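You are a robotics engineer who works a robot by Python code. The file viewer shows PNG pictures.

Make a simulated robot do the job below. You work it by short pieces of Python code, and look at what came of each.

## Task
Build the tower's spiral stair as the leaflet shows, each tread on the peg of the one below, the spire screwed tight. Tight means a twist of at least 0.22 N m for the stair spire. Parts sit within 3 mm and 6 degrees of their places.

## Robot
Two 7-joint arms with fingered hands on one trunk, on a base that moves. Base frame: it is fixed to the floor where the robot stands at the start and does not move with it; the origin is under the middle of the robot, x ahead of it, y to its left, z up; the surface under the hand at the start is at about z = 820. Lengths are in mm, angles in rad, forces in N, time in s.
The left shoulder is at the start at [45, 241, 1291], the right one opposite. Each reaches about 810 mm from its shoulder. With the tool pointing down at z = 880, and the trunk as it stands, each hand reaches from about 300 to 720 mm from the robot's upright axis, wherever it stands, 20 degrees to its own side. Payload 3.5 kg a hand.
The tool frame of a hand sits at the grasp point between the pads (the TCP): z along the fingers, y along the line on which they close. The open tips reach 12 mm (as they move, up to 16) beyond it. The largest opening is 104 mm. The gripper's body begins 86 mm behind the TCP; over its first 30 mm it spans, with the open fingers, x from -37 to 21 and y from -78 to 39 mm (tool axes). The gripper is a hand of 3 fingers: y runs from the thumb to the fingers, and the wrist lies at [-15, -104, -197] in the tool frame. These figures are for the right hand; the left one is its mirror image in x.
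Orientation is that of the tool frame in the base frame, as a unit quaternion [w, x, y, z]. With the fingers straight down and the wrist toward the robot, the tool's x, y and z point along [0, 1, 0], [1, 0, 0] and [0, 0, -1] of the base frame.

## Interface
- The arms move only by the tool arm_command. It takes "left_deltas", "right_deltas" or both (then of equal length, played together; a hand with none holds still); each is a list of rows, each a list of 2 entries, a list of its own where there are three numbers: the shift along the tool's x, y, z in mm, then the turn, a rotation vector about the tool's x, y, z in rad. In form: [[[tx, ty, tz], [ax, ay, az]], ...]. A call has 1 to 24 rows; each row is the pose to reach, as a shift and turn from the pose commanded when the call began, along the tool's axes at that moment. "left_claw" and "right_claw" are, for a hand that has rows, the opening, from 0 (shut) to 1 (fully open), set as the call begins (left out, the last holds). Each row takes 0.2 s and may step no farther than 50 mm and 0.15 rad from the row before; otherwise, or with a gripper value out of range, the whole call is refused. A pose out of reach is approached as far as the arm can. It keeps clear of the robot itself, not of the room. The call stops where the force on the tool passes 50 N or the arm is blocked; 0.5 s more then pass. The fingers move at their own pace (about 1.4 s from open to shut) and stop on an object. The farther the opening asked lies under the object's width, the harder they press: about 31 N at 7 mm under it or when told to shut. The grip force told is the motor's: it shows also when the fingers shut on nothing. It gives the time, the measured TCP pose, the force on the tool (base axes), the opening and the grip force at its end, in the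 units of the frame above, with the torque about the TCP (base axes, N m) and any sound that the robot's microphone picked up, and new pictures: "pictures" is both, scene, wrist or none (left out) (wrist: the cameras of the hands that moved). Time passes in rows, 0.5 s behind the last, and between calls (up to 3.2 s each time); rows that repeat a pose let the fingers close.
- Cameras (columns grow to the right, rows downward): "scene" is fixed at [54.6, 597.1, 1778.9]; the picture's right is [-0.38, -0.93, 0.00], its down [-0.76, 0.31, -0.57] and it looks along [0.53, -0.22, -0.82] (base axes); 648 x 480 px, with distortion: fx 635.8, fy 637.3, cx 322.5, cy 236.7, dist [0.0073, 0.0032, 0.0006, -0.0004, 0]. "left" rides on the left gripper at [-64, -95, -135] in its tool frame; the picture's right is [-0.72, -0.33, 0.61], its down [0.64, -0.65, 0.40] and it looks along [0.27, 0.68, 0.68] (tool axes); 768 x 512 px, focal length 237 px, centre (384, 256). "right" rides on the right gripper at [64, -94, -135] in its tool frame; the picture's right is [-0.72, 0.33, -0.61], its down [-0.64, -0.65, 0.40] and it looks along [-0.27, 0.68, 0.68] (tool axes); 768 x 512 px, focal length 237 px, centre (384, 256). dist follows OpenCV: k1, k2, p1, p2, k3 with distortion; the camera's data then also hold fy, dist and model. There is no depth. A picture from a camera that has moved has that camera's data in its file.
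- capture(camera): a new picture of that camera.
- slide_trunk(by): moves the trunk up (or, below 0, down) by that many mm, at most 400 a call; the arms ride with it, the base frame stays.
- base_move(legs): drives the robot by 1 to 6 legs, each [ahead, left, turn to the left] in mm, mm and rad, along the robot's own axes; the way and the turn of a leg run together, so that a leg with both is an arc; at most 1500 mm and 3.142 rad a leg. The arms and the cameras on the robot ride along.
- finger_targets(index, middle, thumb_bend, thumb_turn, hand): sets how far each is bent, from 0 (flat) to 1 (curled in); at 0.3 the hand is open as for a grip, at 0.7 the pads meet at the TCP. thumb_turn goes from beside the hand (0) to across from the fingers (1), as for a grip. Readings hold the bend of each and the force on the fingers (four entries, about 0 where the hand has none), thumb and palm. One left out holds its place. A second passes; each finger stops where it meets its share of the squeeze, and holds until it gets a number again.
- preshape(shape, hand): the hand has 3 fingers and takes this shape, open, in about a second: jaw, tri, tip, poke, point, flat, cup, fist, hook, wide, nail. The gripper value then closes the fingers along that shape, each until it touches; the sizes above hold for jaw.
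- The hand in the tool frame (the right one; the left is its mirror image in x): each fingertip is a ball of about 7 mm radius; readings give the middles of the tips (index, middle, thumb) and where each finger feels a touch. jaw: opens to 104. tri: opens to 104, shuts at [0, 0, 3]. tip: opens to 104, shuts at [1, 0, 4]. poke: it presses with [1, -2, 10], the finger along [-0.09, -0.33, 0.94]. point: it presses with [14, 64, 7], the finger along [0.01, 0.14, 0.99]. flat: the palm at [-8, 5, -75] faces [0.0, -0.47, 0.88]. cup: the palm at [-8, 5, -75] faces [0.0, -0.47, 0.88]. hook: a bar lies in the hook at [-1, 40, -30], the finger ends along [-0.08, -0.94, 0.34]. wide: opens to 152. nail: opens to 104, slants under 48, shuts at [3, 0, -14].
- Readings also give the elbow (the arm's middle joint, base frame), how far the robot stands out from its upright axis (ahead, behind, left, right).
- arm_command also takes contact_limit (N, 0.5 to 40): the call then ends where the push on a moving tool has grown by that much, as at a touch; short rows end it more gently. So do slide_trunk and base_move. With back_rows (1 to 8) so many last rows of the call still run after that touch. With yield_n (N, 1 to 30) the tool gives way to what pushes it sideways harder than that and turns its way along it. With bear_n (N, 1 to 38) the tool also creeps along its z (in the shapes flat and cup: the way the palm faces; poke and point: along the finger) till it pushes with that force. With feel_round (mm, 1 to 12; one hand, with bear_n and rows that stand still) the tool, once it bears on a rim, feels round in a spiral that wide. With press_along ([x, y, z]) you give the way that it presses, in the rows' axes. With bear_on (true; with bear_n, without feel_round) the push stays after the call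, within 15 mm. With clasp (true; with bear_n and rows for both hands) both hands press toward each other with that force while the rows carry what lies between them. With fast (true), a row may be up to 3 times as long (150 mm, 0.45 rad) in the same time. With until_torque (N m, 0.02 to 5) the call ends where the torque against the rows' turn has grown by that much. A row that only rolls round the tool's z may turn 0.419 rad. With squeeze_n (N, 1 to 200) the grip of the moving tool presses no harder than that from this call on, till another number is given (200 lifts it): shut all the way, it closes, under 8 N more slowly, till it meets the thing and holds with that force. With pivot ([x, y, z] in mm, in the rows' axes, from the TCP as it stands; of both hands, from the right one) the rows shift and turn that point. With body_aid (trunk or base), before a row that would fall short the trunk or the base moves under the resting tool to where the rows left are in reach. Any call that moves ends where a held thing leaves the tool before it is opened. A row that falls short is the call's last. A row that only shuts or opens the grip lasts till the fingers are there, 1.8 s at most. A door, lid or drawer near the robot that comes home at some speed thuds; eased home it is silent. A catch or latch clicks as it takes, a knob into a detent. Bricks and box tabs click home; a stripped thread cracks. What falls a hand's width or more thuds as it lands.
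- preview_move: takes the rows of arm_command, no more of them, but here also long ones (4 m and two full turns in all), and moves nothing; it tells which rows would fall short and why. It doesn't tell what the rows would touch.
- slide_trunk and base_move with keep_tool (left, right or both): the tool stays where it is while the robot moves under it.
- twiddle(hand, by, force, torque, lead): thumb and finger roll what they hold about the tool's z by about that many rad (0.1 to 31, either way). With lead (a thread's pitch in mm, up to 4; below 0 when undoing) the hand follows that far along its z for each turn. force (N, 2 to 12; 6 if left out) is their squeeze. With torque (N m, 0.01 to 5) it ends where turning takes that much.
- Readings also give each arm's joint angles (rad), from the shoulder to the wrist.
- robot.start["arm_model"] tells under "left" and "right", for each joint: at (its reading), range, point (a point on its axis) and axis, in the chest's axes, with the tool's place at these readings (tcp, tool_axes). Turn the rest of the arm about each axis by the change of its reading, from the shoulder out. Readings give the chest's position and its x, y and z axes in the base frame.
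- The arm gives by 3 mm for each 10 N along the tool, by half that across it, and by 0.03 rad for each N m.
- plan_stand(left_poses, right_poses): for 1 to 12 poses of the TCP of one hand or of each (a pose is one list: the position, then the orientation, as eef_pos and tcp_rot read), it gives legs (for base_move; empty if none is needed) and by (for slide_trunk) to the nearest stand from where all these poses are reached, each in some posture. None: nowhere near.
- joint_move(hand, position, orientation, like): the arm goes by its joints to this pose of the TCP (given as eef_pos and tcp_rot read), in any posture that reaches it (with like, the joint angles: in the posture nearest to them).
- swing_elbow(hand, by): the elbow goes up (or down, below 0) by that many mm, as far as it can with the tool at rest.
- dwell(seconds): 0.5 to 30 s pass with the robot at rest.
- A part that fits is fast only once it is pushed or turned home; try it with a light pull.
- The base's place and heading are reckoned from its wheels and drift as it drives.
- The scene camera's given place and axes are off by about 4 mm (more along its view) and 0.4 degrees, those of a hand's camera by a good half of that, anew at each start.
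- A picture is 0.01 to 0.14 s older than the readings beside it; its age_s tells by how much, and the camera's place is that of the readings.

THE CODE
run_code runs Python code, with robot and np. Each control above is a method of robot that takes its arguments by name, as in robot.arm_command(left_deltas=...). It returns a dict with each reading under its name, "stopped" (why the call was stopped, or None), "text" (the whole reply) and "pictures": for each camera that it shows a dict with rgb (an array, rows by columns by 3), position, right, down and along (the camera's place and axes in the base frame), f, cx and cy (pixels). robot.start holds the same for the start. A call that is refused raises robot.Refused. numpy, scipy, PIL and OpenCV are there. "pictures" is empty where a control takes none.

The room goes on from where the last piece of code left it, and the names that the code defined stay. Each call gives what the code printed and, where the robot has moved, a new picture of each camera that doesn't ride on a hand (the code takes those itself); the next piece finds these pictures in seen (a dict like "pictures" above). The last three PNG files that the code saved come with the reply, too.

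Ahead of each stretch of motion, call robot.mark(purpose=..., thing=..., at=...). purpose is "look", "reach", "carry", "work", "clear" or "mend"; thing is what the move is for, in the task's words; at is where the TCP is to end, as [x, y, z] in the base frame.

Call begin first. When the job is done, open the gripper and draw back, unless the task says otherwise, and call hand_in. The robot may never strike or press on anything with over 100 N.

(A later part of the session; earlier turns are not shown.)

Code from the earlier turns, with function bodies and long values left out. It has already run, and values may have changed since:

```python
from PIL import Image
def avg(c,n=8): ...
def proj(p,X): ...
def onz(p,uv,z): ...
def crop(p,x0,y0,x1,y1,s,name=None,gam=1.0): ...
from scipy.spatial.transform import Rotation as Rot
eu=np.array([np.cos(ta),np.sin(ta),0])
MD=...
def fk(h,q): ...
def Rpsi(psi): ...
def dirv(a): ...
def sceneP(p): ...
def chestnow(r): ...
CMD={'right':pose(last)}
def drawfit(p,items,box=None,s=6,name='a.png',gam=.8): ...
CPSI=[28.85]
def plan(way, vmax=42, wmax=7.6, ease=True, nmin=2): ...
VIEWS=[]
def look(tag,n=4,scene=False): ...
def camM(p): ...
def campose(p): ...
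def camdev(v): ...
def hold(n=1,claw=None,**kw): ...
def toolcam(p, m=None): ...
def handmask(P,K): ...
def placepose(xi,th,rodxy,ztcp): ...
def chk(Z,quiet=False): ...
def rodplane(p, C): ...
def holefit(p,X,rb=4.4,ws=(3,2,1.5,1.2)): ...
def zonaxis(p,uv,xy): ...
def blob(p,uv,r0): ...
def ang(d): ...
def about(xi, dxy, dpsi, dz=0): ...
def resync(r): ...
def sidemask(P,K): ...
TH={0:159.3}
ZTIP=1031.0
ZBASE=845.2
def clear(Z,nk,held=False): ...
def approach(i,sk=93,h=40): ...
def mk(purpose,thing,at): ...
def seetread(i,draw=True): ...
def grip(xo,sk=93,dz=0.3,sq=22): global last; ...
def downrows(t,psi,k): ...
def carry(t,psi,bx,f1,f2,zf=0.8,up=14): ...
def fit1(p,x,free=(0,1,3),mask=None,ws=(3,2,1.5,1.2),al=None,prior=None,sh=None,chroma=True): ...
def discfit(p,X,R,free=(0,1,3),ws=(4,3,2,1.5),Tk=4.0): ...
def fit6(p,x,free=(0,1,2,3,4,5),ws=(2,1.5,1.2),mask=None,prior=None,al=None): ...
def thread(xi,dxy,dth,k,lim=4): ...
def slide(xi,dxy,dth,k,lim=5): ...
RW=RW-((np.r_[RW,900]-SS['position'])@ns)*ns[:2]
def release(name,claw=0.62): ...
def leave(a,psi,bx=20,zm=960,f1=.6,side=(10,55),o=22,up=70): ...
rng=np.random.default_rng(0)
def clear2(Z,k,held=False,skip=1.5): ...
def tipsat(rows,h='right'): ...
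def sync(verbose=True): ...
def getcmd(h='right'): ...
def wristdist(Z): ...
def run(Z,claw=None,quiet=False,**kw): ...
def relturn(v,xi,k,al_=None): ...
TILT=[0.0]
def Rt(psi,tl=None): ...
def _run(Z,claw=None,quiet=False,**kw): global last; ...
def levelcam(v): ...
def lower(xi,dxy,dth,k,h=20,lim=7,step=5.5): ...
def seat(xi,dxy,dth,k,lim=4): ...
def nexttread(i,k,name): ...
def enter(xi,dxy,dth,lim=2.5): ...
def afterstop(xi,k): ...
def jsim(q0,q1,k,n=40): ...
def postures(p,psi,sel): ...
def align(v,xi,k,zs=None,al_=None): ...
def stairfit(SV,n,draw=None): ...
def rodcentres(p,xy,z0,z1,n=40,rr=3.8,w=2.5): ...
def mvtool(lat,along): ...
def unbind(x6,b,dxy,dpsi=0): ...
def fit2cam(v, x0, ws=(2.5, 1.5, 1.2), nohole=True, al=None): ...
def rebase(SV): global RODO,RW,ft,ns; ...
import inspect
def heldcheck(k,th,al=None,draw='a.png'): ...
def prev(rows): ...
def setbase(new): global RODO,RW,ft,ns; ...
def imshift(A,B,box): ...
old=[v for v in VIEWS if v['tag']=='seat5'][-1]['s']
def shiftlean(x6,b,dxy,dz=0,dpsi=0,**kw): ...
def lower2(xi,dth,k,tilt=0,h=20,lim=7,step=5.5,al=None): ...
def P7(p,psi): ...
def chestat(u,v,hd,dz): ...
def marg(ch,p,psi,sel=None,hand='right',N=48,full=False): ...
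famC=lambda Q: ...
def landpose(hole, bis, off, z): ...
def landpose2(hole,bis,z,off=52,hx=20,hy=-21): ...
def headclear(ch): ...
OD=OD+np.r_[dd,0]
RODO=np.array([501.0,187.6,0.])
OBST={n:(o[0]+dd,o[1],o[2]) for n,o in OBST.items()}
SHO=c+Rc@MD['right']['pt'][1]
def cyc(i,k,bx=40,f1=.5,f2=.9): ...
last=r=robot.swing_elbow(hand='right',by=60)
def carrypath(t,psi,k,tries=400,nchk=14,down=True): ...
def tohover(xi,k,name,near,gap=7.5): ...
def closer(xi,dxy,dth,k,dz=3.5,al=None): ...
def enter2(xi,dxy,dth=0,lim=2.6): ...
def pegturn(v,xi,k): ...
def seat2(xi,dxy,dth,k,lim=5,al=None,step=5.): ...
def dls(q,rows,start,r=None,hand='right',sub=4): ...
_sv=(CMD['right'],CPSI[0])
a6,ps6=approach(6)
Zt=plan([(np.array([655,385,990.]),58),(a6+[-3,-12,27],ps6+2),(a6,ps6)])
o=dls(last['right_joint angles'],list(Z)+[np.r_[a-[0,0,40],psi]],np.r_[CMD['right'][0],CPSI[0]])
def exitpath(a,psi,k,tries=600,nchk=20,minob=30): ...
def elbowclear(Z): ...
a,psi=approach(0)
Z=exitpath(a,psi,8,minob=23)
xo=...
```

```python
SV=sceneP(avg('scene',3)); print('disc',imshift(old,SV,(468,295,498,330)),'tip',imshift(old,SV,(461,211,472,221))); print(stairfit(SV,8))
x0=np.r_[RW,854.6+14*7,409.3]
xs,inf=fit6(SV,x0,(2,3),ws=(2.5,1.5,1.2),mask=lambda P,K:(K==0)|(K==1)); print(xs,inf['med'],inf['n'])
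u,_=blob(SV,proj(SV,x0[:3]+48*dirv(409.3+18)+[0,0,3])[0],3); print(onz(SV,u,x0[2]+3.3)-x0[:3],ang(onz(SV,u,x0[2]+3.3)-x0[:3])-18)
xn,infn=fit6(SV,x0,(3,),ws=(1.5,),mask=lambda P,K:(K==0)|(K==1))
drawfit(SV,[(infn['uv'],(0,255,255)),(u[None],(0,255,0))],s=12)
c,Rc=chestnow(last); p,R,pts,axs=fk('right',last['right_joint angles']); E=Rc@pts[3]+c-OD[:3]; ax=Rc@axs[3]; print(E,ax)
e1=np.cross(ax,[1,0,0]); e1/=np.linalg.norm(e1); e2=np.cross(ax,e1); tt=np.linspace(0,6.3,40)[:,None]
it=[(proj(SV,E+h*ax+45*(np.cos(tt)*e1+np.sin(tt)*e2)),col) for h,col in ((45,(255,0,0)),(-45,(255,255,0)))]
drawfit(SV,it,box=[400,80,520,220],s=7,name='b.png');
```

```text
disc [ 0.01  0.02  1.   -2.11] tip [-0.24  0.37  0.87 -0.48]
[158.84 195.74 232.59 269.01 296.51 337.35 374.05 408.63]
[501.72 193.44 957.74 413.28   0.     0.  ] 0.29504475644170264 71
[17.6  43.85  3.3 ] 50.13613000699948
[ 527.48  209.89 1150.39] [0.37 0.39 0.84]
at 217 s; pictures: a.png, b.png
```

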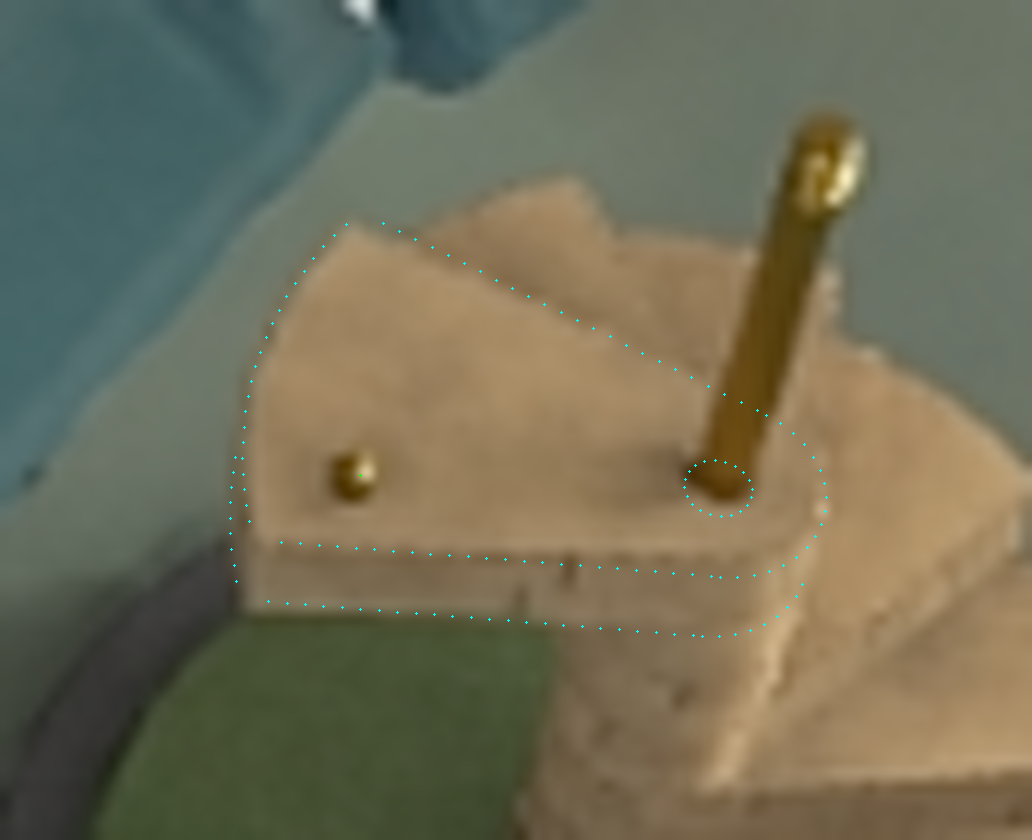

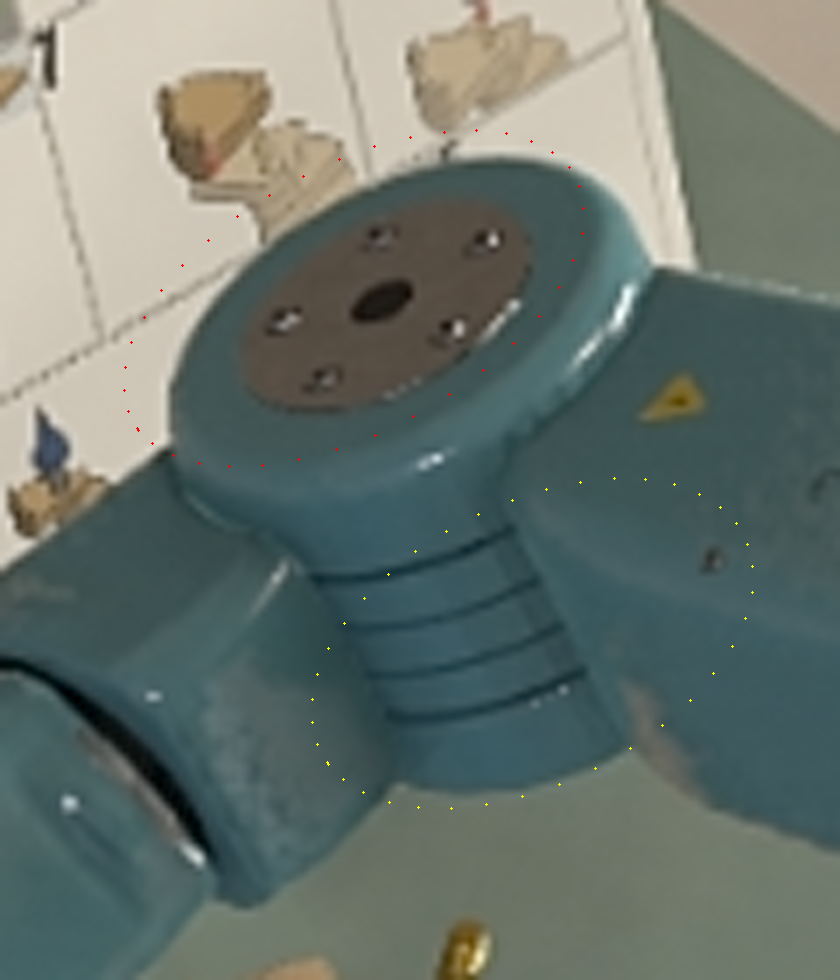

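```python
TH[7]=410.0; RODO=np.array([502.3,190.0,0])
xi=grip(xo,dz=float(np.clip(841.4-xo[2],-.8,.8)),sq=20)
th=TH[7]+36; th-=360*np.round((th-xi[3]-180)/360)
t,psi=placepose(xi,th,RODO,ZTIP+14-xi[2]+8); print(t,psi)
OB_=dict(OBST)
Z=carrypath(t,psi,8)
if Z is not None: print(Z.round()); elbowclear(np.vstack([Z,downrows(t,psi,8)]))
```

```text
meas-cmd [-0.67 -0.49  1.1 ] [-0.02  0.16  0.29]
 F [0.8, 0.8, 0.6] [0.1, 0.0, 0.0, 0.0, 0.0, 0.0]
stop: None | t 220.6
 pos [526.3, 494.7, 842.2] psi 13.49 zaxis [-0.  0. -1.] F [0.3, 0.4, -0.8] T [-0.01, -0.02, -0.04] open 40.4 grip 20.4
 q [1.045, 0.49, -1.674, 1.651, 0.356, -1.424, 1.902] elbow [511.7, 209.9, 1142.8] chest [89.6, 317.6, 1299.3]
 tips [[5.6, 24.6, 4.0], [-11.3, 26.7, 3.3], [0.0, -31.1, 3.0]] ff [12.3, 6.9, 0.1, 0.0, 18.1, 0.0]
  ['right_mean force: [0.1, 0.16, 0.0]', 'right_touch: [[5.0, 19.3, 3.7], [-11.9, 22.9, 4.0], [-1.2, -26.0, 3.1]]', "right joints allow a turn about the tool's z of: [1.92, -1.571]"]
 meas-cmd [-0.77 -0.29  1.  ] [0.14 0.18 0.22]
 in hand [  1.16  34.99  -0.89 -95.51   0.     0.  ] med 0.12 n 78
 6dof [  1.29  34.91  -1.11 -95.01   0.27   0.88]
[ 502.54  225.01 1053.89] 181.50611537267565
91 clear paths; taking 25 rows {'rod': 11, 'stair': 73, 'spire': 38, 'sleeve': 47, 'landing': 128, 'shelf': 34, 'leaf': 208} wrist 320
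[[ 527.  495.  864.   13.]
 [ 527.  487.  901.   18.]
 [ 526.  475.  921.   26.]
 [ 526.  463.  935.   33.]
 [ 525.  453.  946.   41.]
 [ 525.  444.  954.   48.]
 [ 525.  436.  961.   56.]
 [ 524.  429.  966.   63.]
 [ 524.  421.  971.   71.]
 [ 523.  414.  975.   78.]
 [ 523.  405.  979.   86.]
 [ 522.  397.  984.   93.]
 [ 521.  387.  990.  101.]
 [ 520.  376.  996.  108.]
 [ 519.  363. 1005.  115.]
 [ 518.  344. 1018.  123.]
 [ 515.  318. 1040.  130.]
 [ 511.  290. 1060.  138.]
 [ 509.  269. 1070.  145.]
 [ 507.  257. 1070.  153.]
 [ 506.  248. 1070.  160.]
 [ 505.  239. 1069.  168.]
 [ 503.  231. 1069.  175.]
 [ 503.  225. 1067.  181.]
 [ 503.  225. 1054.  182.]]
 rod tip to upper arm 120, forearm 117; least joint margin [1.27 0.91 0.66 0.34 0.68 0.38 1.01] elbow end [ 524.   -2. 1276.] max u 566
at 221 s; pictures: scene, a.png
```

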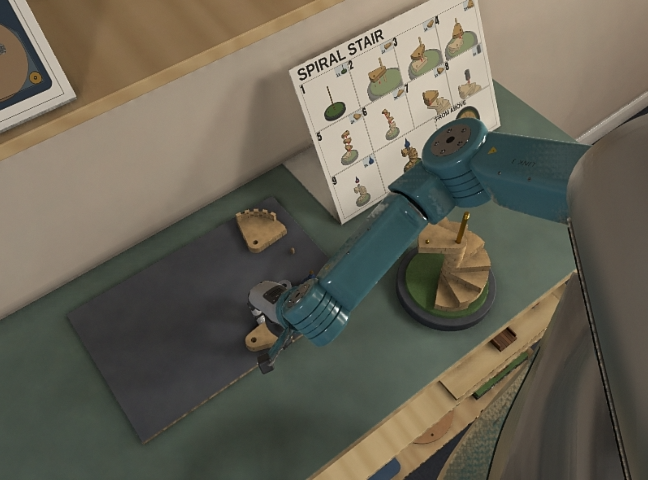

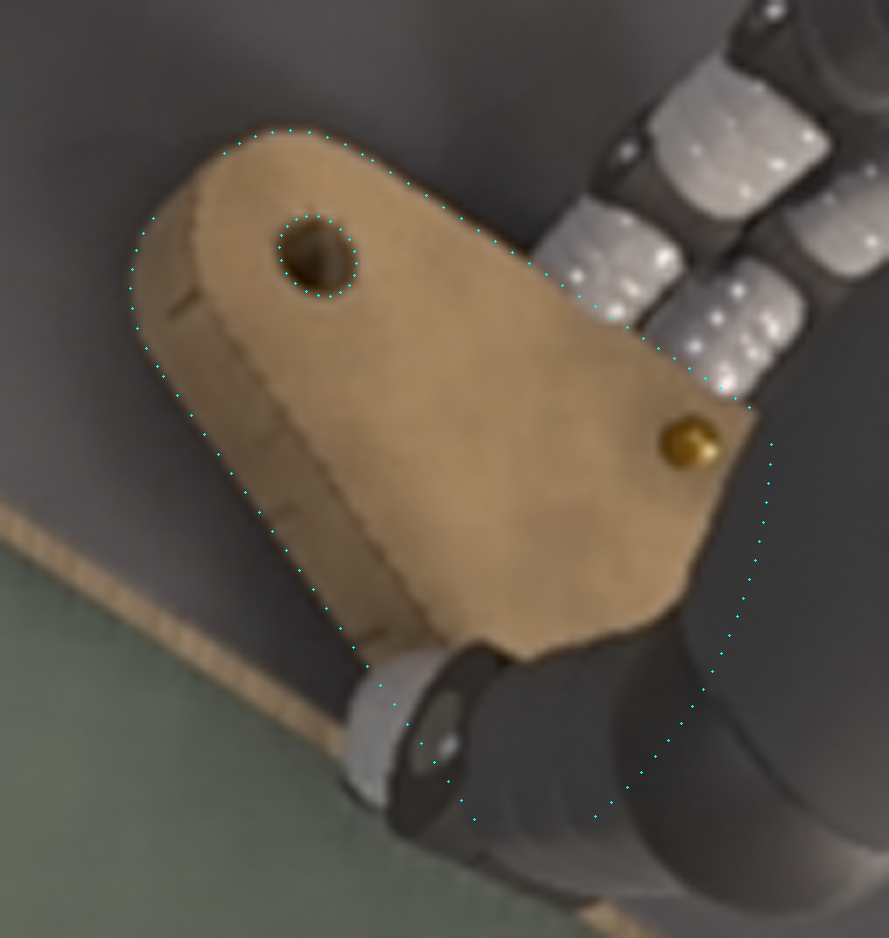

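```python
Zr=np.vstack([np.r_[CMD['right'][0],CPSI[0]],Z]); 
# same curve in 24 rows: spread the middle rows a little wider
idx=np.r_[1,2,np.linspace(2,23,21)[1:],24,25]
Z2=np.stack([np.interp(idx,np.arange(26),Zr[:,j]) for j in range(4)],-1); print(len(Z2),np.abs(np.diff(Z2[:,3])).max(),np.linalg.norm(np.diff(Z2[:,:3],axis=0),axis=1).max())
assert chk(Z2)
mk('carry','ninth tread',np.r_[t[:2],971]); r=run(Z2); v=look('hov8',scene=True); camdev(v)
xi,al=align(v,xi-np.r_[0,0,.7,0,0,0],8)
```

```text
24 7.8325666813301495 37.64346153810911
24 rows: every row is in reach
stop: None | t 225.9
 pos [502.4, 225.1, 1054.7] psi -178.22 zaxis [-0. -0. -1.] F [0.1, -0.6, -0.3] T [0.01, -0.03, 0.04] open 38.1 grip 20.4
 q [1.686, 1.374, -1.782, 2.002, 2.133, -1.607, -1.868] elbow [514.9, -15.5, 1295.8] chest [89.8, 317.9, 1298.8]
 tips [[5.6, 24.6, 4.0], [-12.1, 26.6, 3.6], [0.0, -31.1, 3.0]] ff [11.3, 7.8, 0.0, 0.0, 18.4, 0.0]
  ['right_touch: [[5.4, 18.8, 4.1], [-12.5, 21.8, 2.9], [-1.9, -27.3, 2.7]]', "right joints allow a turn about the tool's z of: [1.745, -1.92]"]
 meas-cmd [-0.14  0.09  0.81] [-0.24  0.08  0.28]
 cam-cmd [-0.11  0.18  1.46] [-0.31 -0.01  0.15]
 in hand [  1.7   34.24  -3.75 -94.92  -1.13  -0.12] med 0.14 | rod n=40 e=0.06 nz -0.0000
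 LATERAL -1.84 | along by disc 0.29, by top tread -0.32 (biases removed) | turn by hand camera -1.69
 scene: hole r 3.67 e 0.04 off 0.91 | outline off 2.05 med 0.28 n 63 | rod shift [-0.95  0.54  1.94]
   weights lat -0.88 along -0.47 -> ALONG -0.90 (outline) 1.51 (hole); by height: lat -0.55 along -2.57
   top tread [502.21 192.37 952.6  409.73] med 0.24 held 87.32 TURN by scene -1.59
at 226 s; pictures: scene, a.png
```

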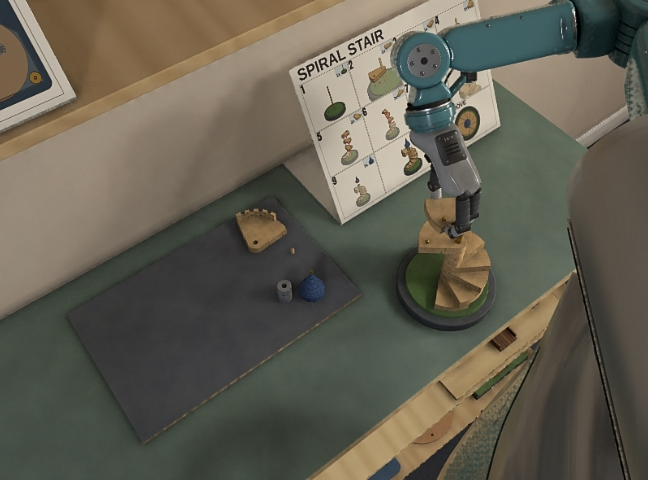

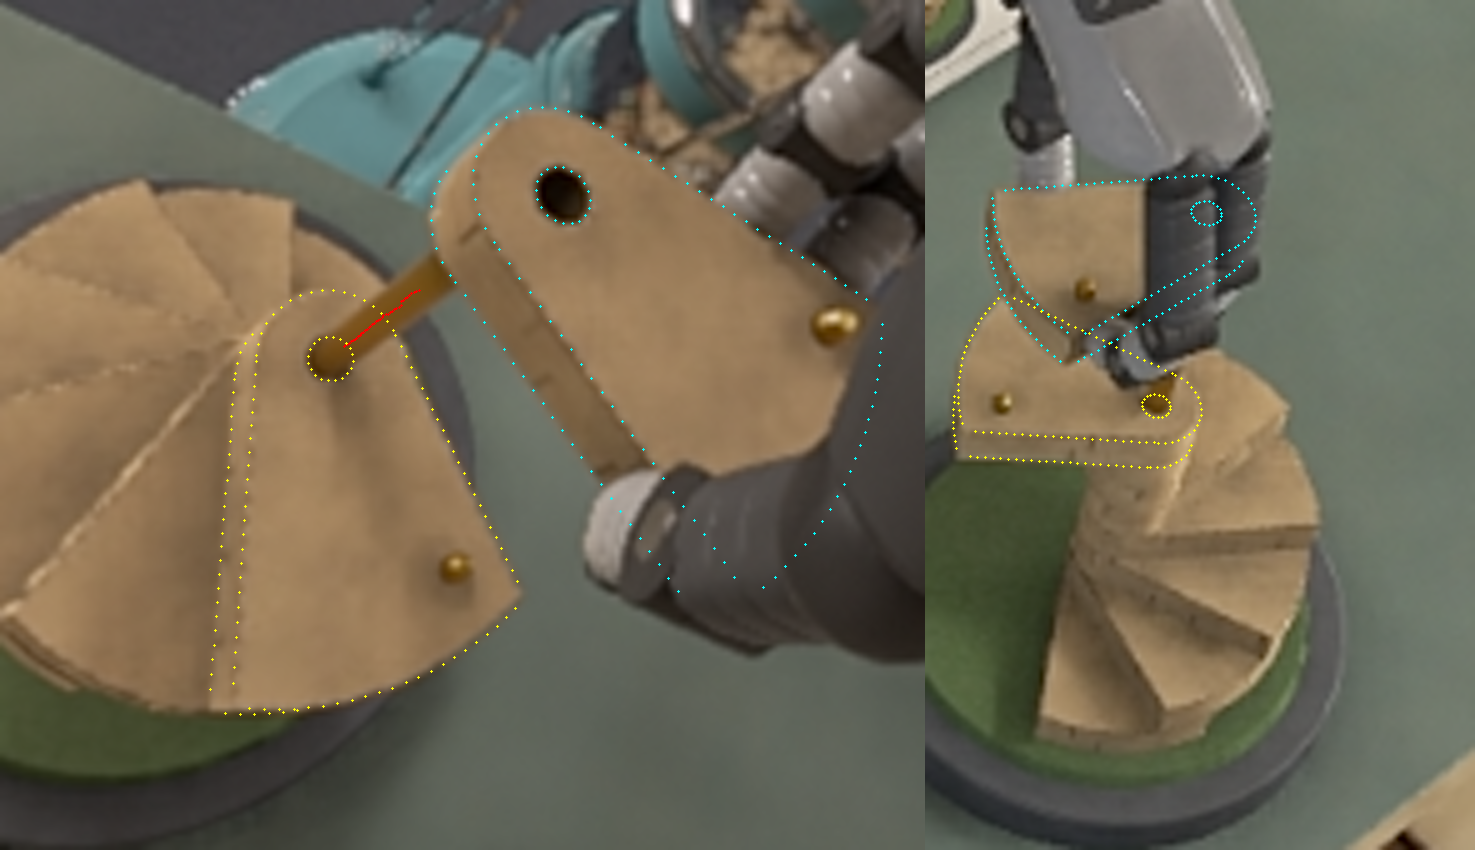

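```python
vg=[q for q in VIEWS if q['tag']=='grip'][-1]; vh=VIEWS[-1]
Image.fromarray(np.hstack([crop(vg['p'],300,245,410,345,7),crop(vh['p'],300,245,410,345,7)])).save('a.png')
for vv in (vg,vh):
    pt=toolcam(vv['p']); Hh,rb_,e=holefit(pt,[1.1,34.9,-1.0],ws=(2.5,1.5,1.2)); print('hole at z=-1',Hh,rb_,e,proj(pt,Hh))
    u,_=blob(pt,proj(pt,np.r_[Hh]+48*dirv(-95.5+18)+[0,0,3])[0],4.6); print(' peg',u,onz(pt,u,2.3))
    for z in (-1,-2.5,-4):
        x,inf=fit6(pt,[1+(-1-z)*.6,34.9,z,-95.3,0,0],(0,1,3),mask=handmask); print('  ',x[:4],'med %.3f'%inf['med'],inf['n'])
    x,inf=fit6(pt,[1,34.9,-1,-95.3,0,0],mask=handmask); print('  free',x,'med %.3f'%inf['med'],inf['n'])
    x,inf=fit1(pt,[1,34.9,-1,-95.3,0,0],(0,1,2,3),mask=handmask); print('  fit1',x,'med %.3f'%inf['med'],inf['n'])
print(vg['r']['right_fingertips'],vh['r']['right_fingertips'])
```

```text
hole at z=-1 [ 1.16 34.95 -1.  ] 4.402490332108102 0.12283839059863322 [[337.96 272.14]]
 peg [391.45 299.13] [ 10.91 -11.92   2.3 ]
   [  1.28  34.94  -1.   -95.5 ] med 0.186 101
   [  2.26  34.82  -2.5  -95.47] med 0.274 101
   [  3.5   34.55  -4.   -95.54] med 0.381 101
  free [  0.96  34.94  -0.39 -94.61  -1.23   1.28] med 0.179 102
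  fit1 [  1.15  34.99  -0.87 -95.5    0.     0.  ] med 0.114 77
hole at z=-1 [-0.27 34.89 -1.  ] 4.196569054063398 0.057785676512415 [[337.11 273.6 ]]
 peg [391.45 299.28] [ 10.8  -11.97   2.3 ]
   [ -0.1   34.46  -1.   -94.66] med 0.292 92
   [  0.81  34.34  -2.5  -94.57] med 0.216 94
   [  1.78  34.19  -4.   -94.7 ] med 0.179 94
  free [  1.63  34.3   -3.64 -95.22  -1.35  -0.72] med 0.159 98
  fit1 [  1.99  34.17  -4.38 -94.88   0.     0.  ] med 0.136 74
[[5.6, 24.6, 4.0], [-11.3, 26.7, 3.3], [0.0, -31.1, 3.0]] [[5.6, 24.6, 4.0], [-12.1, 26.6, 3.6], [0.0, -31.1, 3.0]]
at 226 s; pictures: a.png
```

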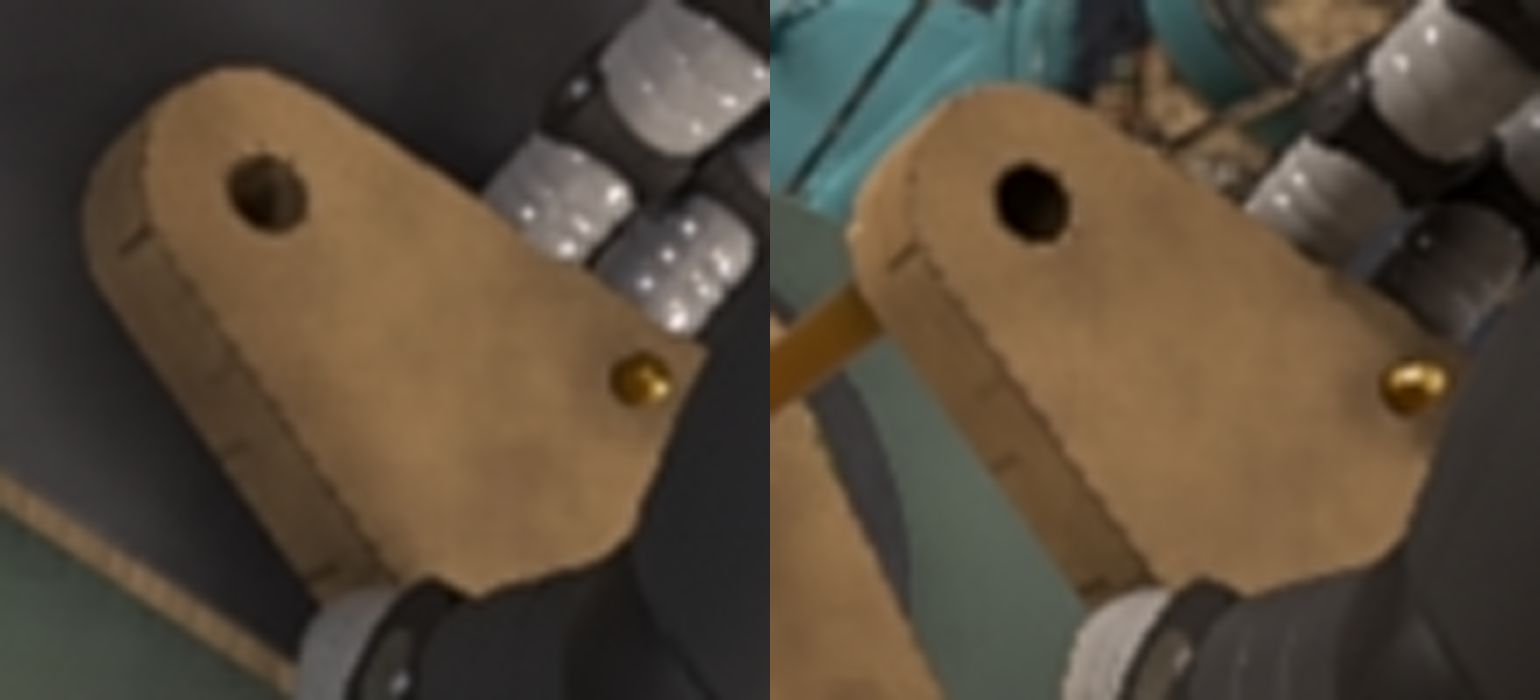

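```python
src=inspect.getsource(align).replace('def align(','def alignz(').replace('prior=np.array([0,0,.5,0,.6,.6])','prior=np.array([0,0,8,0,1.5,1.5])')
exec(src)
def closer(xi,dxy,dth,k,dz=3.5,al=None):
    t,psi=about(xi,dxy,dth); r=run(np.array([np.r_[t[:2],t[2]-dz*.4,psi],np.r_[t[:2],t[2]-dz,psi]]),quiet=True)
    v=look(f'near{k}',scene=True); camdev(v); return alignz(v,xi,k,al_=al)
xi=np.array([0.15,34.45,-1.5,-94.8,0,0])
xi,al=closer(xi,mvtool(-1.8,-1.3),-1.0,8,dz=4)
```

```text
meas-cmd [-0.48  0.54  1.51] [-0.08  0.08  0.14]
 cam-cmd [-0.    1.06  1.32] [-0.08 -0.    0.07]
 in hand [  0.21  34.45  -1.51 -94.61  -1.51  -0.11] med 0.17 | rod n=40 e=0.04 nz -0.0000
 LATERAL 0.10 | along by disc -1.76, by top tread 0.29 (biases removed) | turn by hand camera -0.32
 scene: hole r 4.20 e 0.00 off 3.52 | outline off -0.95 med 0.26 n 63 | rod shift [-2.02 -0.7   0.96]
   weights lat -0.90 along -0.44 -> ALONG 1.95 (outline) -8.25 (hole); by height: lat 0.49 along 1.94
   top tread [504.44 190.86 952.6  413.33] med 0.29 held 84.76 TURN by scene 4.58
at 227 s; pictures: scene, a.png
```

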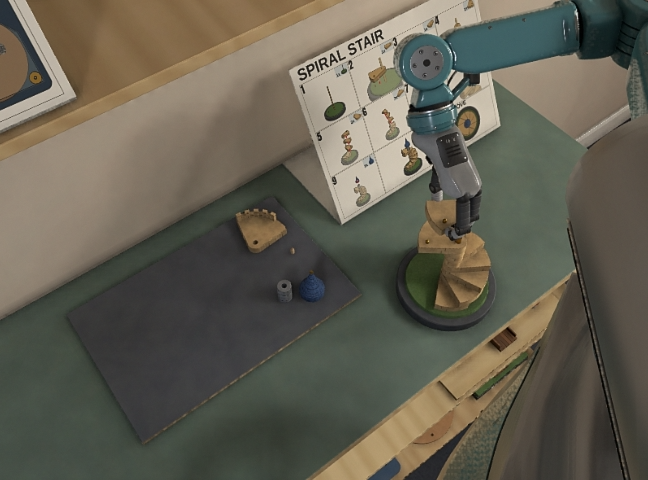

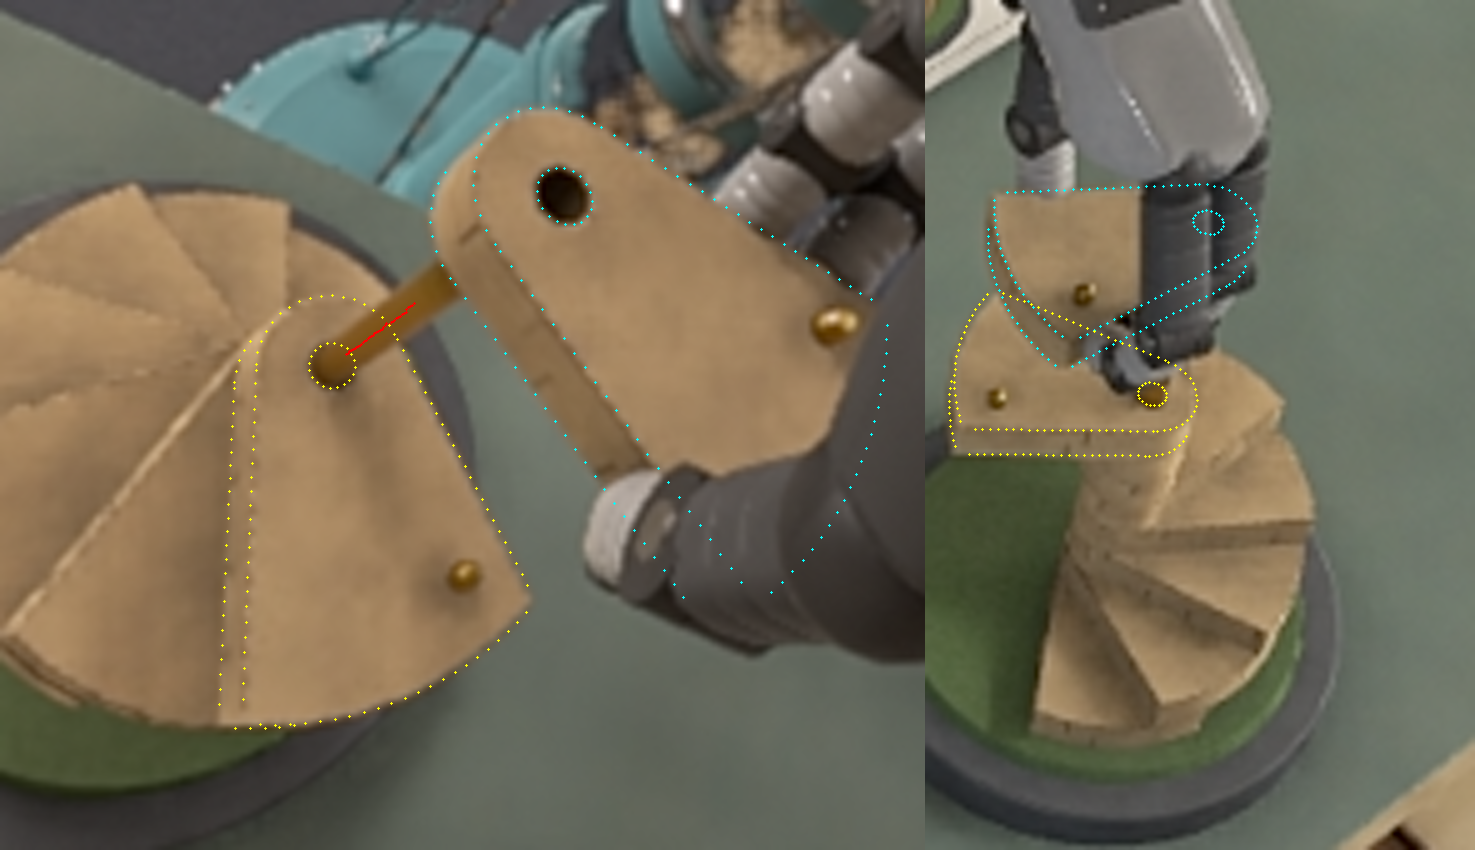

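```python
ok=enter2(xi,mvtool(.1,.5),0,lim=2.8); print(ok)
v=look('ent8',scene=True); camdev(v); x_,al=alignz(v,xi,8)
x6,inf=fit6(toolcam(v['p']),xi,ws=(4,2.5,1.5,1.2),mask=handmask); print('6dof free',x6)
```

```text
stop: None | t 229.1
 pos [502.5, 224.0, 1033.0] psi -179.35 zaxis [ 0. -0. -1.] F [0.7, -0.6, 0.1] T [0.01, -0.02, 0.01] open 37.9 grip 20.2
 q [1.637, 1.372, -1.799, 1.99, 2.101, -1.552, -1.892] elbow [514.6, -16.7, 1291.3] chest [89.7, 317.6, 1298.8]
 tips [[6.0, 22.4, 4.5], [-12.1, 26.6, 3.6], [0.0, -31.1, 3.0]] ff [11.5, 7.8, 0.0, 0.1, 18.5, 0.0]
  ['right_touch: [[4.7, 19.0, 4.2], [-13.1, 21.9, 4.0], [-1.8, -27.4, 3.7]]', "right joints allow a turn about the tool's z of: [1.745, -1.92]"]
 meas-cmd [0.61 0.39 0.49] [-0.16 -0.    0.14]
 entry at 1045.5
True
 cam-cmd [1.87 0.44 0.9 ] [-0.06  0.05  0.08]
 in hand [  0.6   34.4   -1.51 -95.32  -1.53  -0.02] med 0.14 | rod n=40 e=0.01 nz -0.0000
 LATERAL -0.26 | along by disc -3.39, by top tread -0.73 (biases removed) | turn by hand camera -0.44
 scene: hole r 4.13 e 0.14 off 0.34 | outline off 0.23 med 0.25 n 64 | rod shift [-2.15 -0.28  0.57]
   weights lat -0.90 along -0.44 -> ALONG 0.01 (outline) -0.24 (hole); by height: lat 0.32 along -0.49
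   top tread [504.14 191.03 952.6  412.89] med 0.24 held 86.23 TURN by scene 2.65
6dof free [  1.3   34.37  -2.54 -95.69  -1.47  -0.47]
at 229 s; pictures: scene, a.png
```

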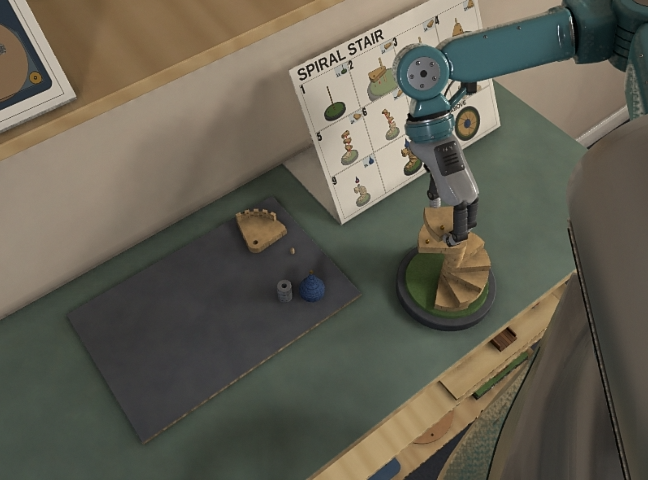

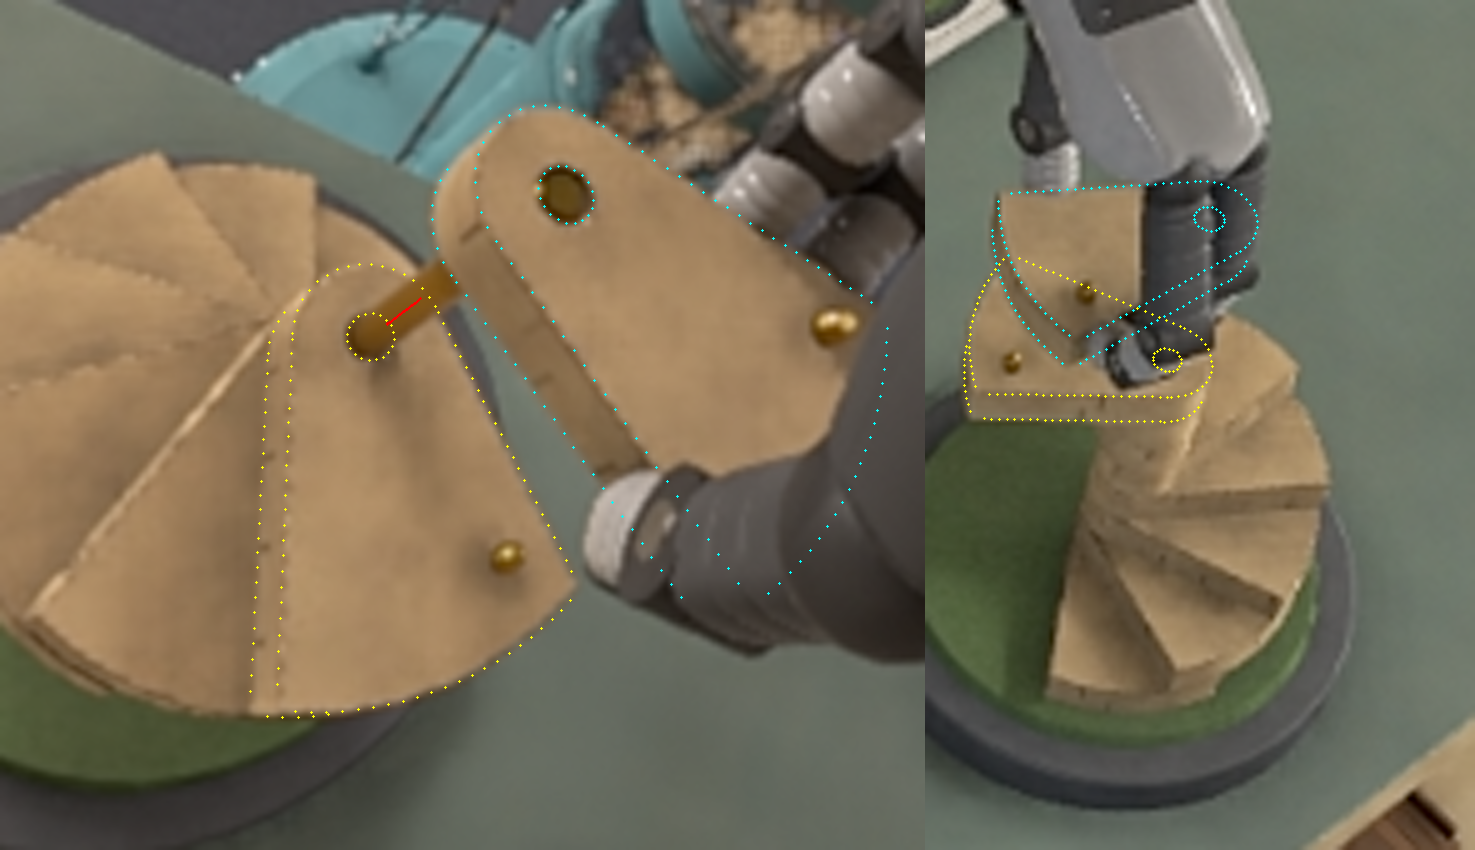

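```python
def lower2(xi,dth,k,tilt=0,h=16,lim=7,step=4.5,al=None,dxy=(0,0),post=True):
    ht=np.array([xi[1],xi[0],-xi[2]+7]); p0=CMD['right'][0]; ps=CPSI[0]; b0=TILT[0]; H=p0+Rt(ps)@ht
    zH=ZBASE+14*(k+1)-7+h; n=min(24,max(2,int(np.ceil((H[2]-zH)/step)))); Z=[]
    for i in range(1,n+1):
        f=min(1,i/min(5,n)); b=b0+(tilt-b0)*f
        Z.append(np.r_[np.r_[H[:2]+np.array(dxy)*min(1,i/2),H[2]+(zH-H[2])*i/n]-Rt(ps+dth*f,b)@ht,ps+dth*f,b])
    r=run(np.array(Z),contact_limit=lim)
    v=look(f'low{k}',scene=True); camdev(v)
    Image.fromarray(np.hstack([crop(v['p'],250,225,420,405,5),crop(v['s'],395,190,515,340,6,None,.8)])).save('a.png')
    if post: return relturn(v,xi,k,al)
xi=x_; x4,dth=lower2(xi,0,8,dxy=mvtool(-.3,-.3)); print(x4,dth)
```

```text
stop: None | t 231.7
 pos [500.5, 222.4, 989.8] psi -179.35 zaxis [ 0. -0. -1.] F [0.2, 0.2, -0.3] T [0.0, 0.0, -0.02] open 37.9 grip 20.4
 q [1.536, 1.339, -1.834, 1.948, 2.042, -1.45, -1.951] elbow [520.3, -9.3, 1281.6] chest [89.7, 317.6, 1298.8]
 tips [[6.0, 22.4, 4.5], [-11.1, 26.8, 3.2], [-0.8, -31.0, 3.4]] ff [11.1, 8.0, 0.0, 0.0, 18.4, 0.0]
  ['right_touch: [[4.9, 18.6, 3.9], [-12.0, 21.8, 3.4], [-3.5, -27.3, 2.9]]', "right joints allow a turn about the tool's z of: [1.92, -1.92]"]
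 meas-cmd [-1.01 -1.01  1.09] [-0.16 -0.    0.14]
 cam-cmd [0.11 0.39 0.33] [-0.08  0.02  0.08]
 in hand [ -0.94  33.54  -1.51 -93.1 ] by own peg -92.94 r 47.5 | top tread [ -1.05  33.67 -31.51 589.43] med 0.29 turn needed: outline -1.48 peg -1.63; by record -1.41
[ -0.94  33.54  -1.51 -93.1    0.     0.  ] -1.5550469223986738
at 232 s; pictures: scene, a.png
```

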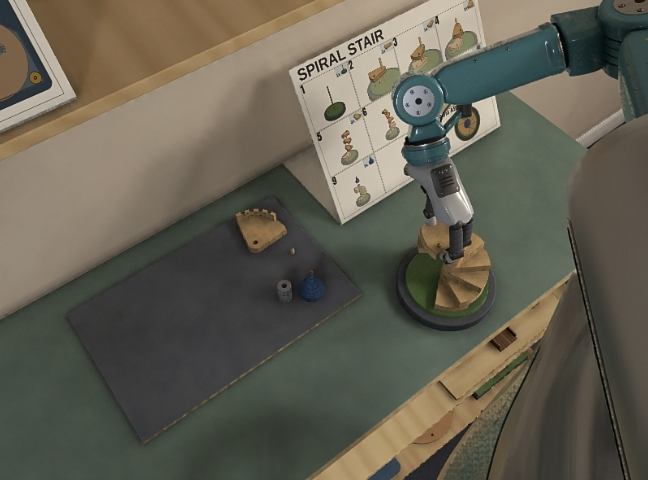

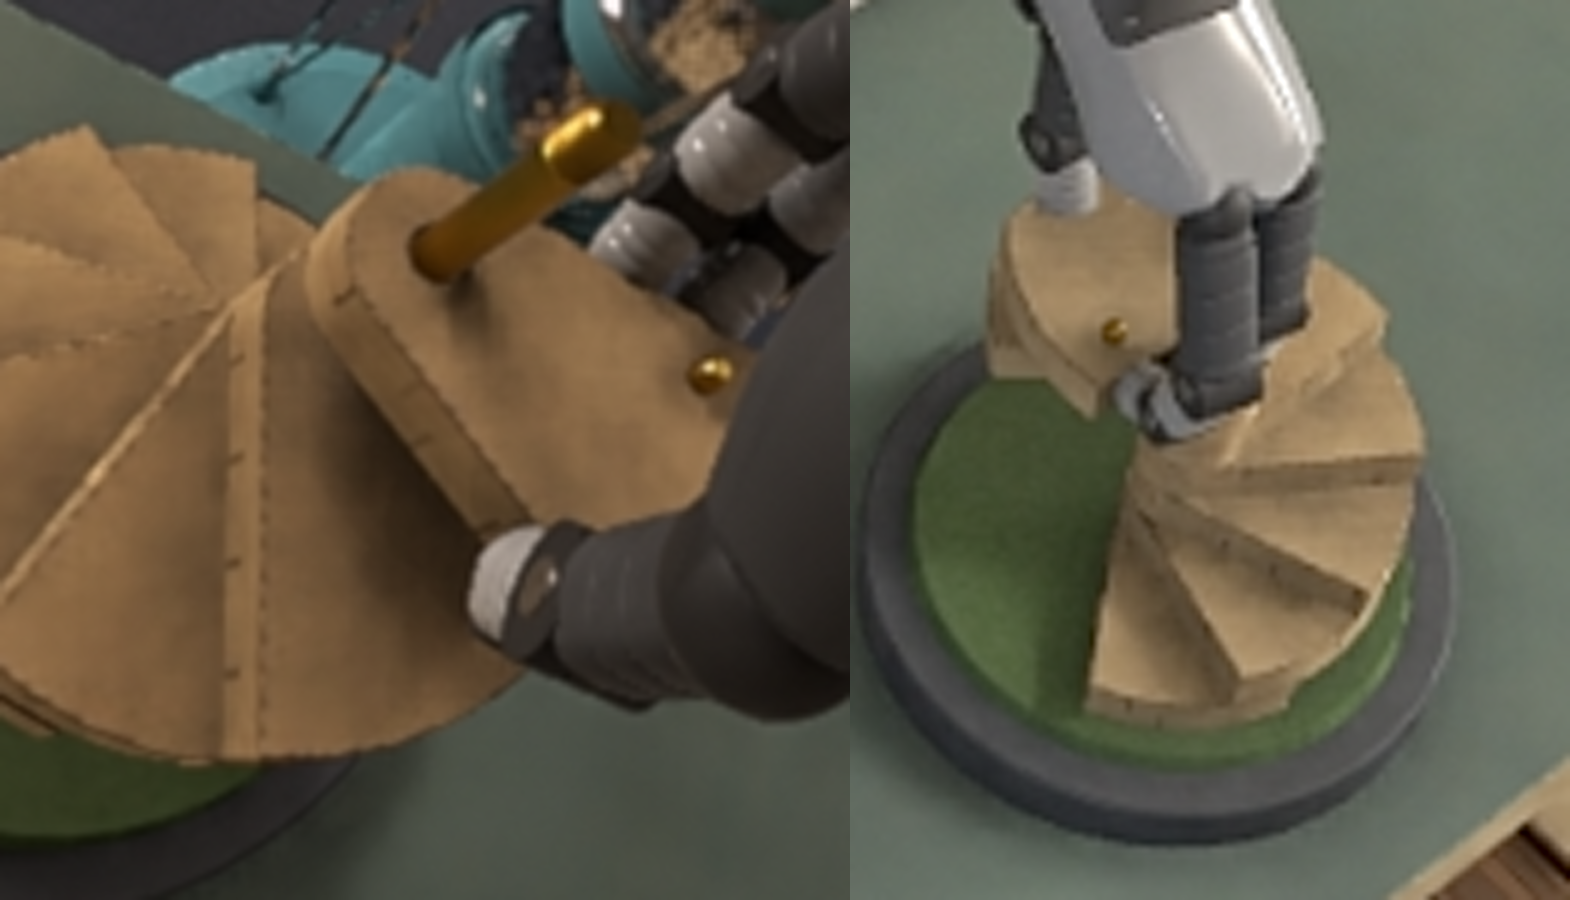

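```python
r=seat2(x4,[0,0],-1.3,8,lim=4.5)
heldcheck(8,446,draw='b.png')
```

```text
stop: stopped in row 10 (right hand): the force on the tool changed by as much as was asked; the commanded pose now lies on the row's line, as far along as the tool got | t 234.5
 pos [501.4, 224.1, 970.7] psi 179.43 zaxis [-0. -0. -1.] F [-0.1, -0.1, 2.1] T [-0.07, -0.03, 0.02] open 37.6 grip 20.1
 q [1.492, 1.321, -1.845, 1.916, 2.028, -1.401, -1.967] elbow [522.7, -5.5, 1276.3] chest [89.6, 317.7, 1298.8]
 tips [[6.0, 22.4, 4.5], [-11.0, 26.5, 4.2], [0.0, -30.9, 2.7]] ff [11.7, 7.2, 0.0, 0.0, 18.2, 0.0]
  ['right_touch: [[5.0, 18.5, 4.0], [-11.5, 21.8, 3.8], [-1.0, -27.1, 2.4]]', "right joints allow a turn about the tool's z of: [1.571, -1.92]", "stopped in row 10 (right hand): the force on the tool changed by as much as was asked; the commanded pose now lies on the row's line, as far along as the tool got"]
 meas-cmd [-0.87  0.67  1.49] [-0.08  0.08  0.23]
 sync: moved [-0.27  0.07  1.79] psi 179.21 -> 179.20 tilt [-0.   -0.03 -0.  ]
 seat expected 972.7, now 970.7
 cam-cmd [0.61 0.24 0.55] [-0.18  0.19  0.13]
held by scene [501.72 193.44 967.64 444.91] nominal z 966.6 med 0.32 n 62
 peg angle 85.22 r 48.96
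at 235 s; pictures: scene, a.png, b.png
```

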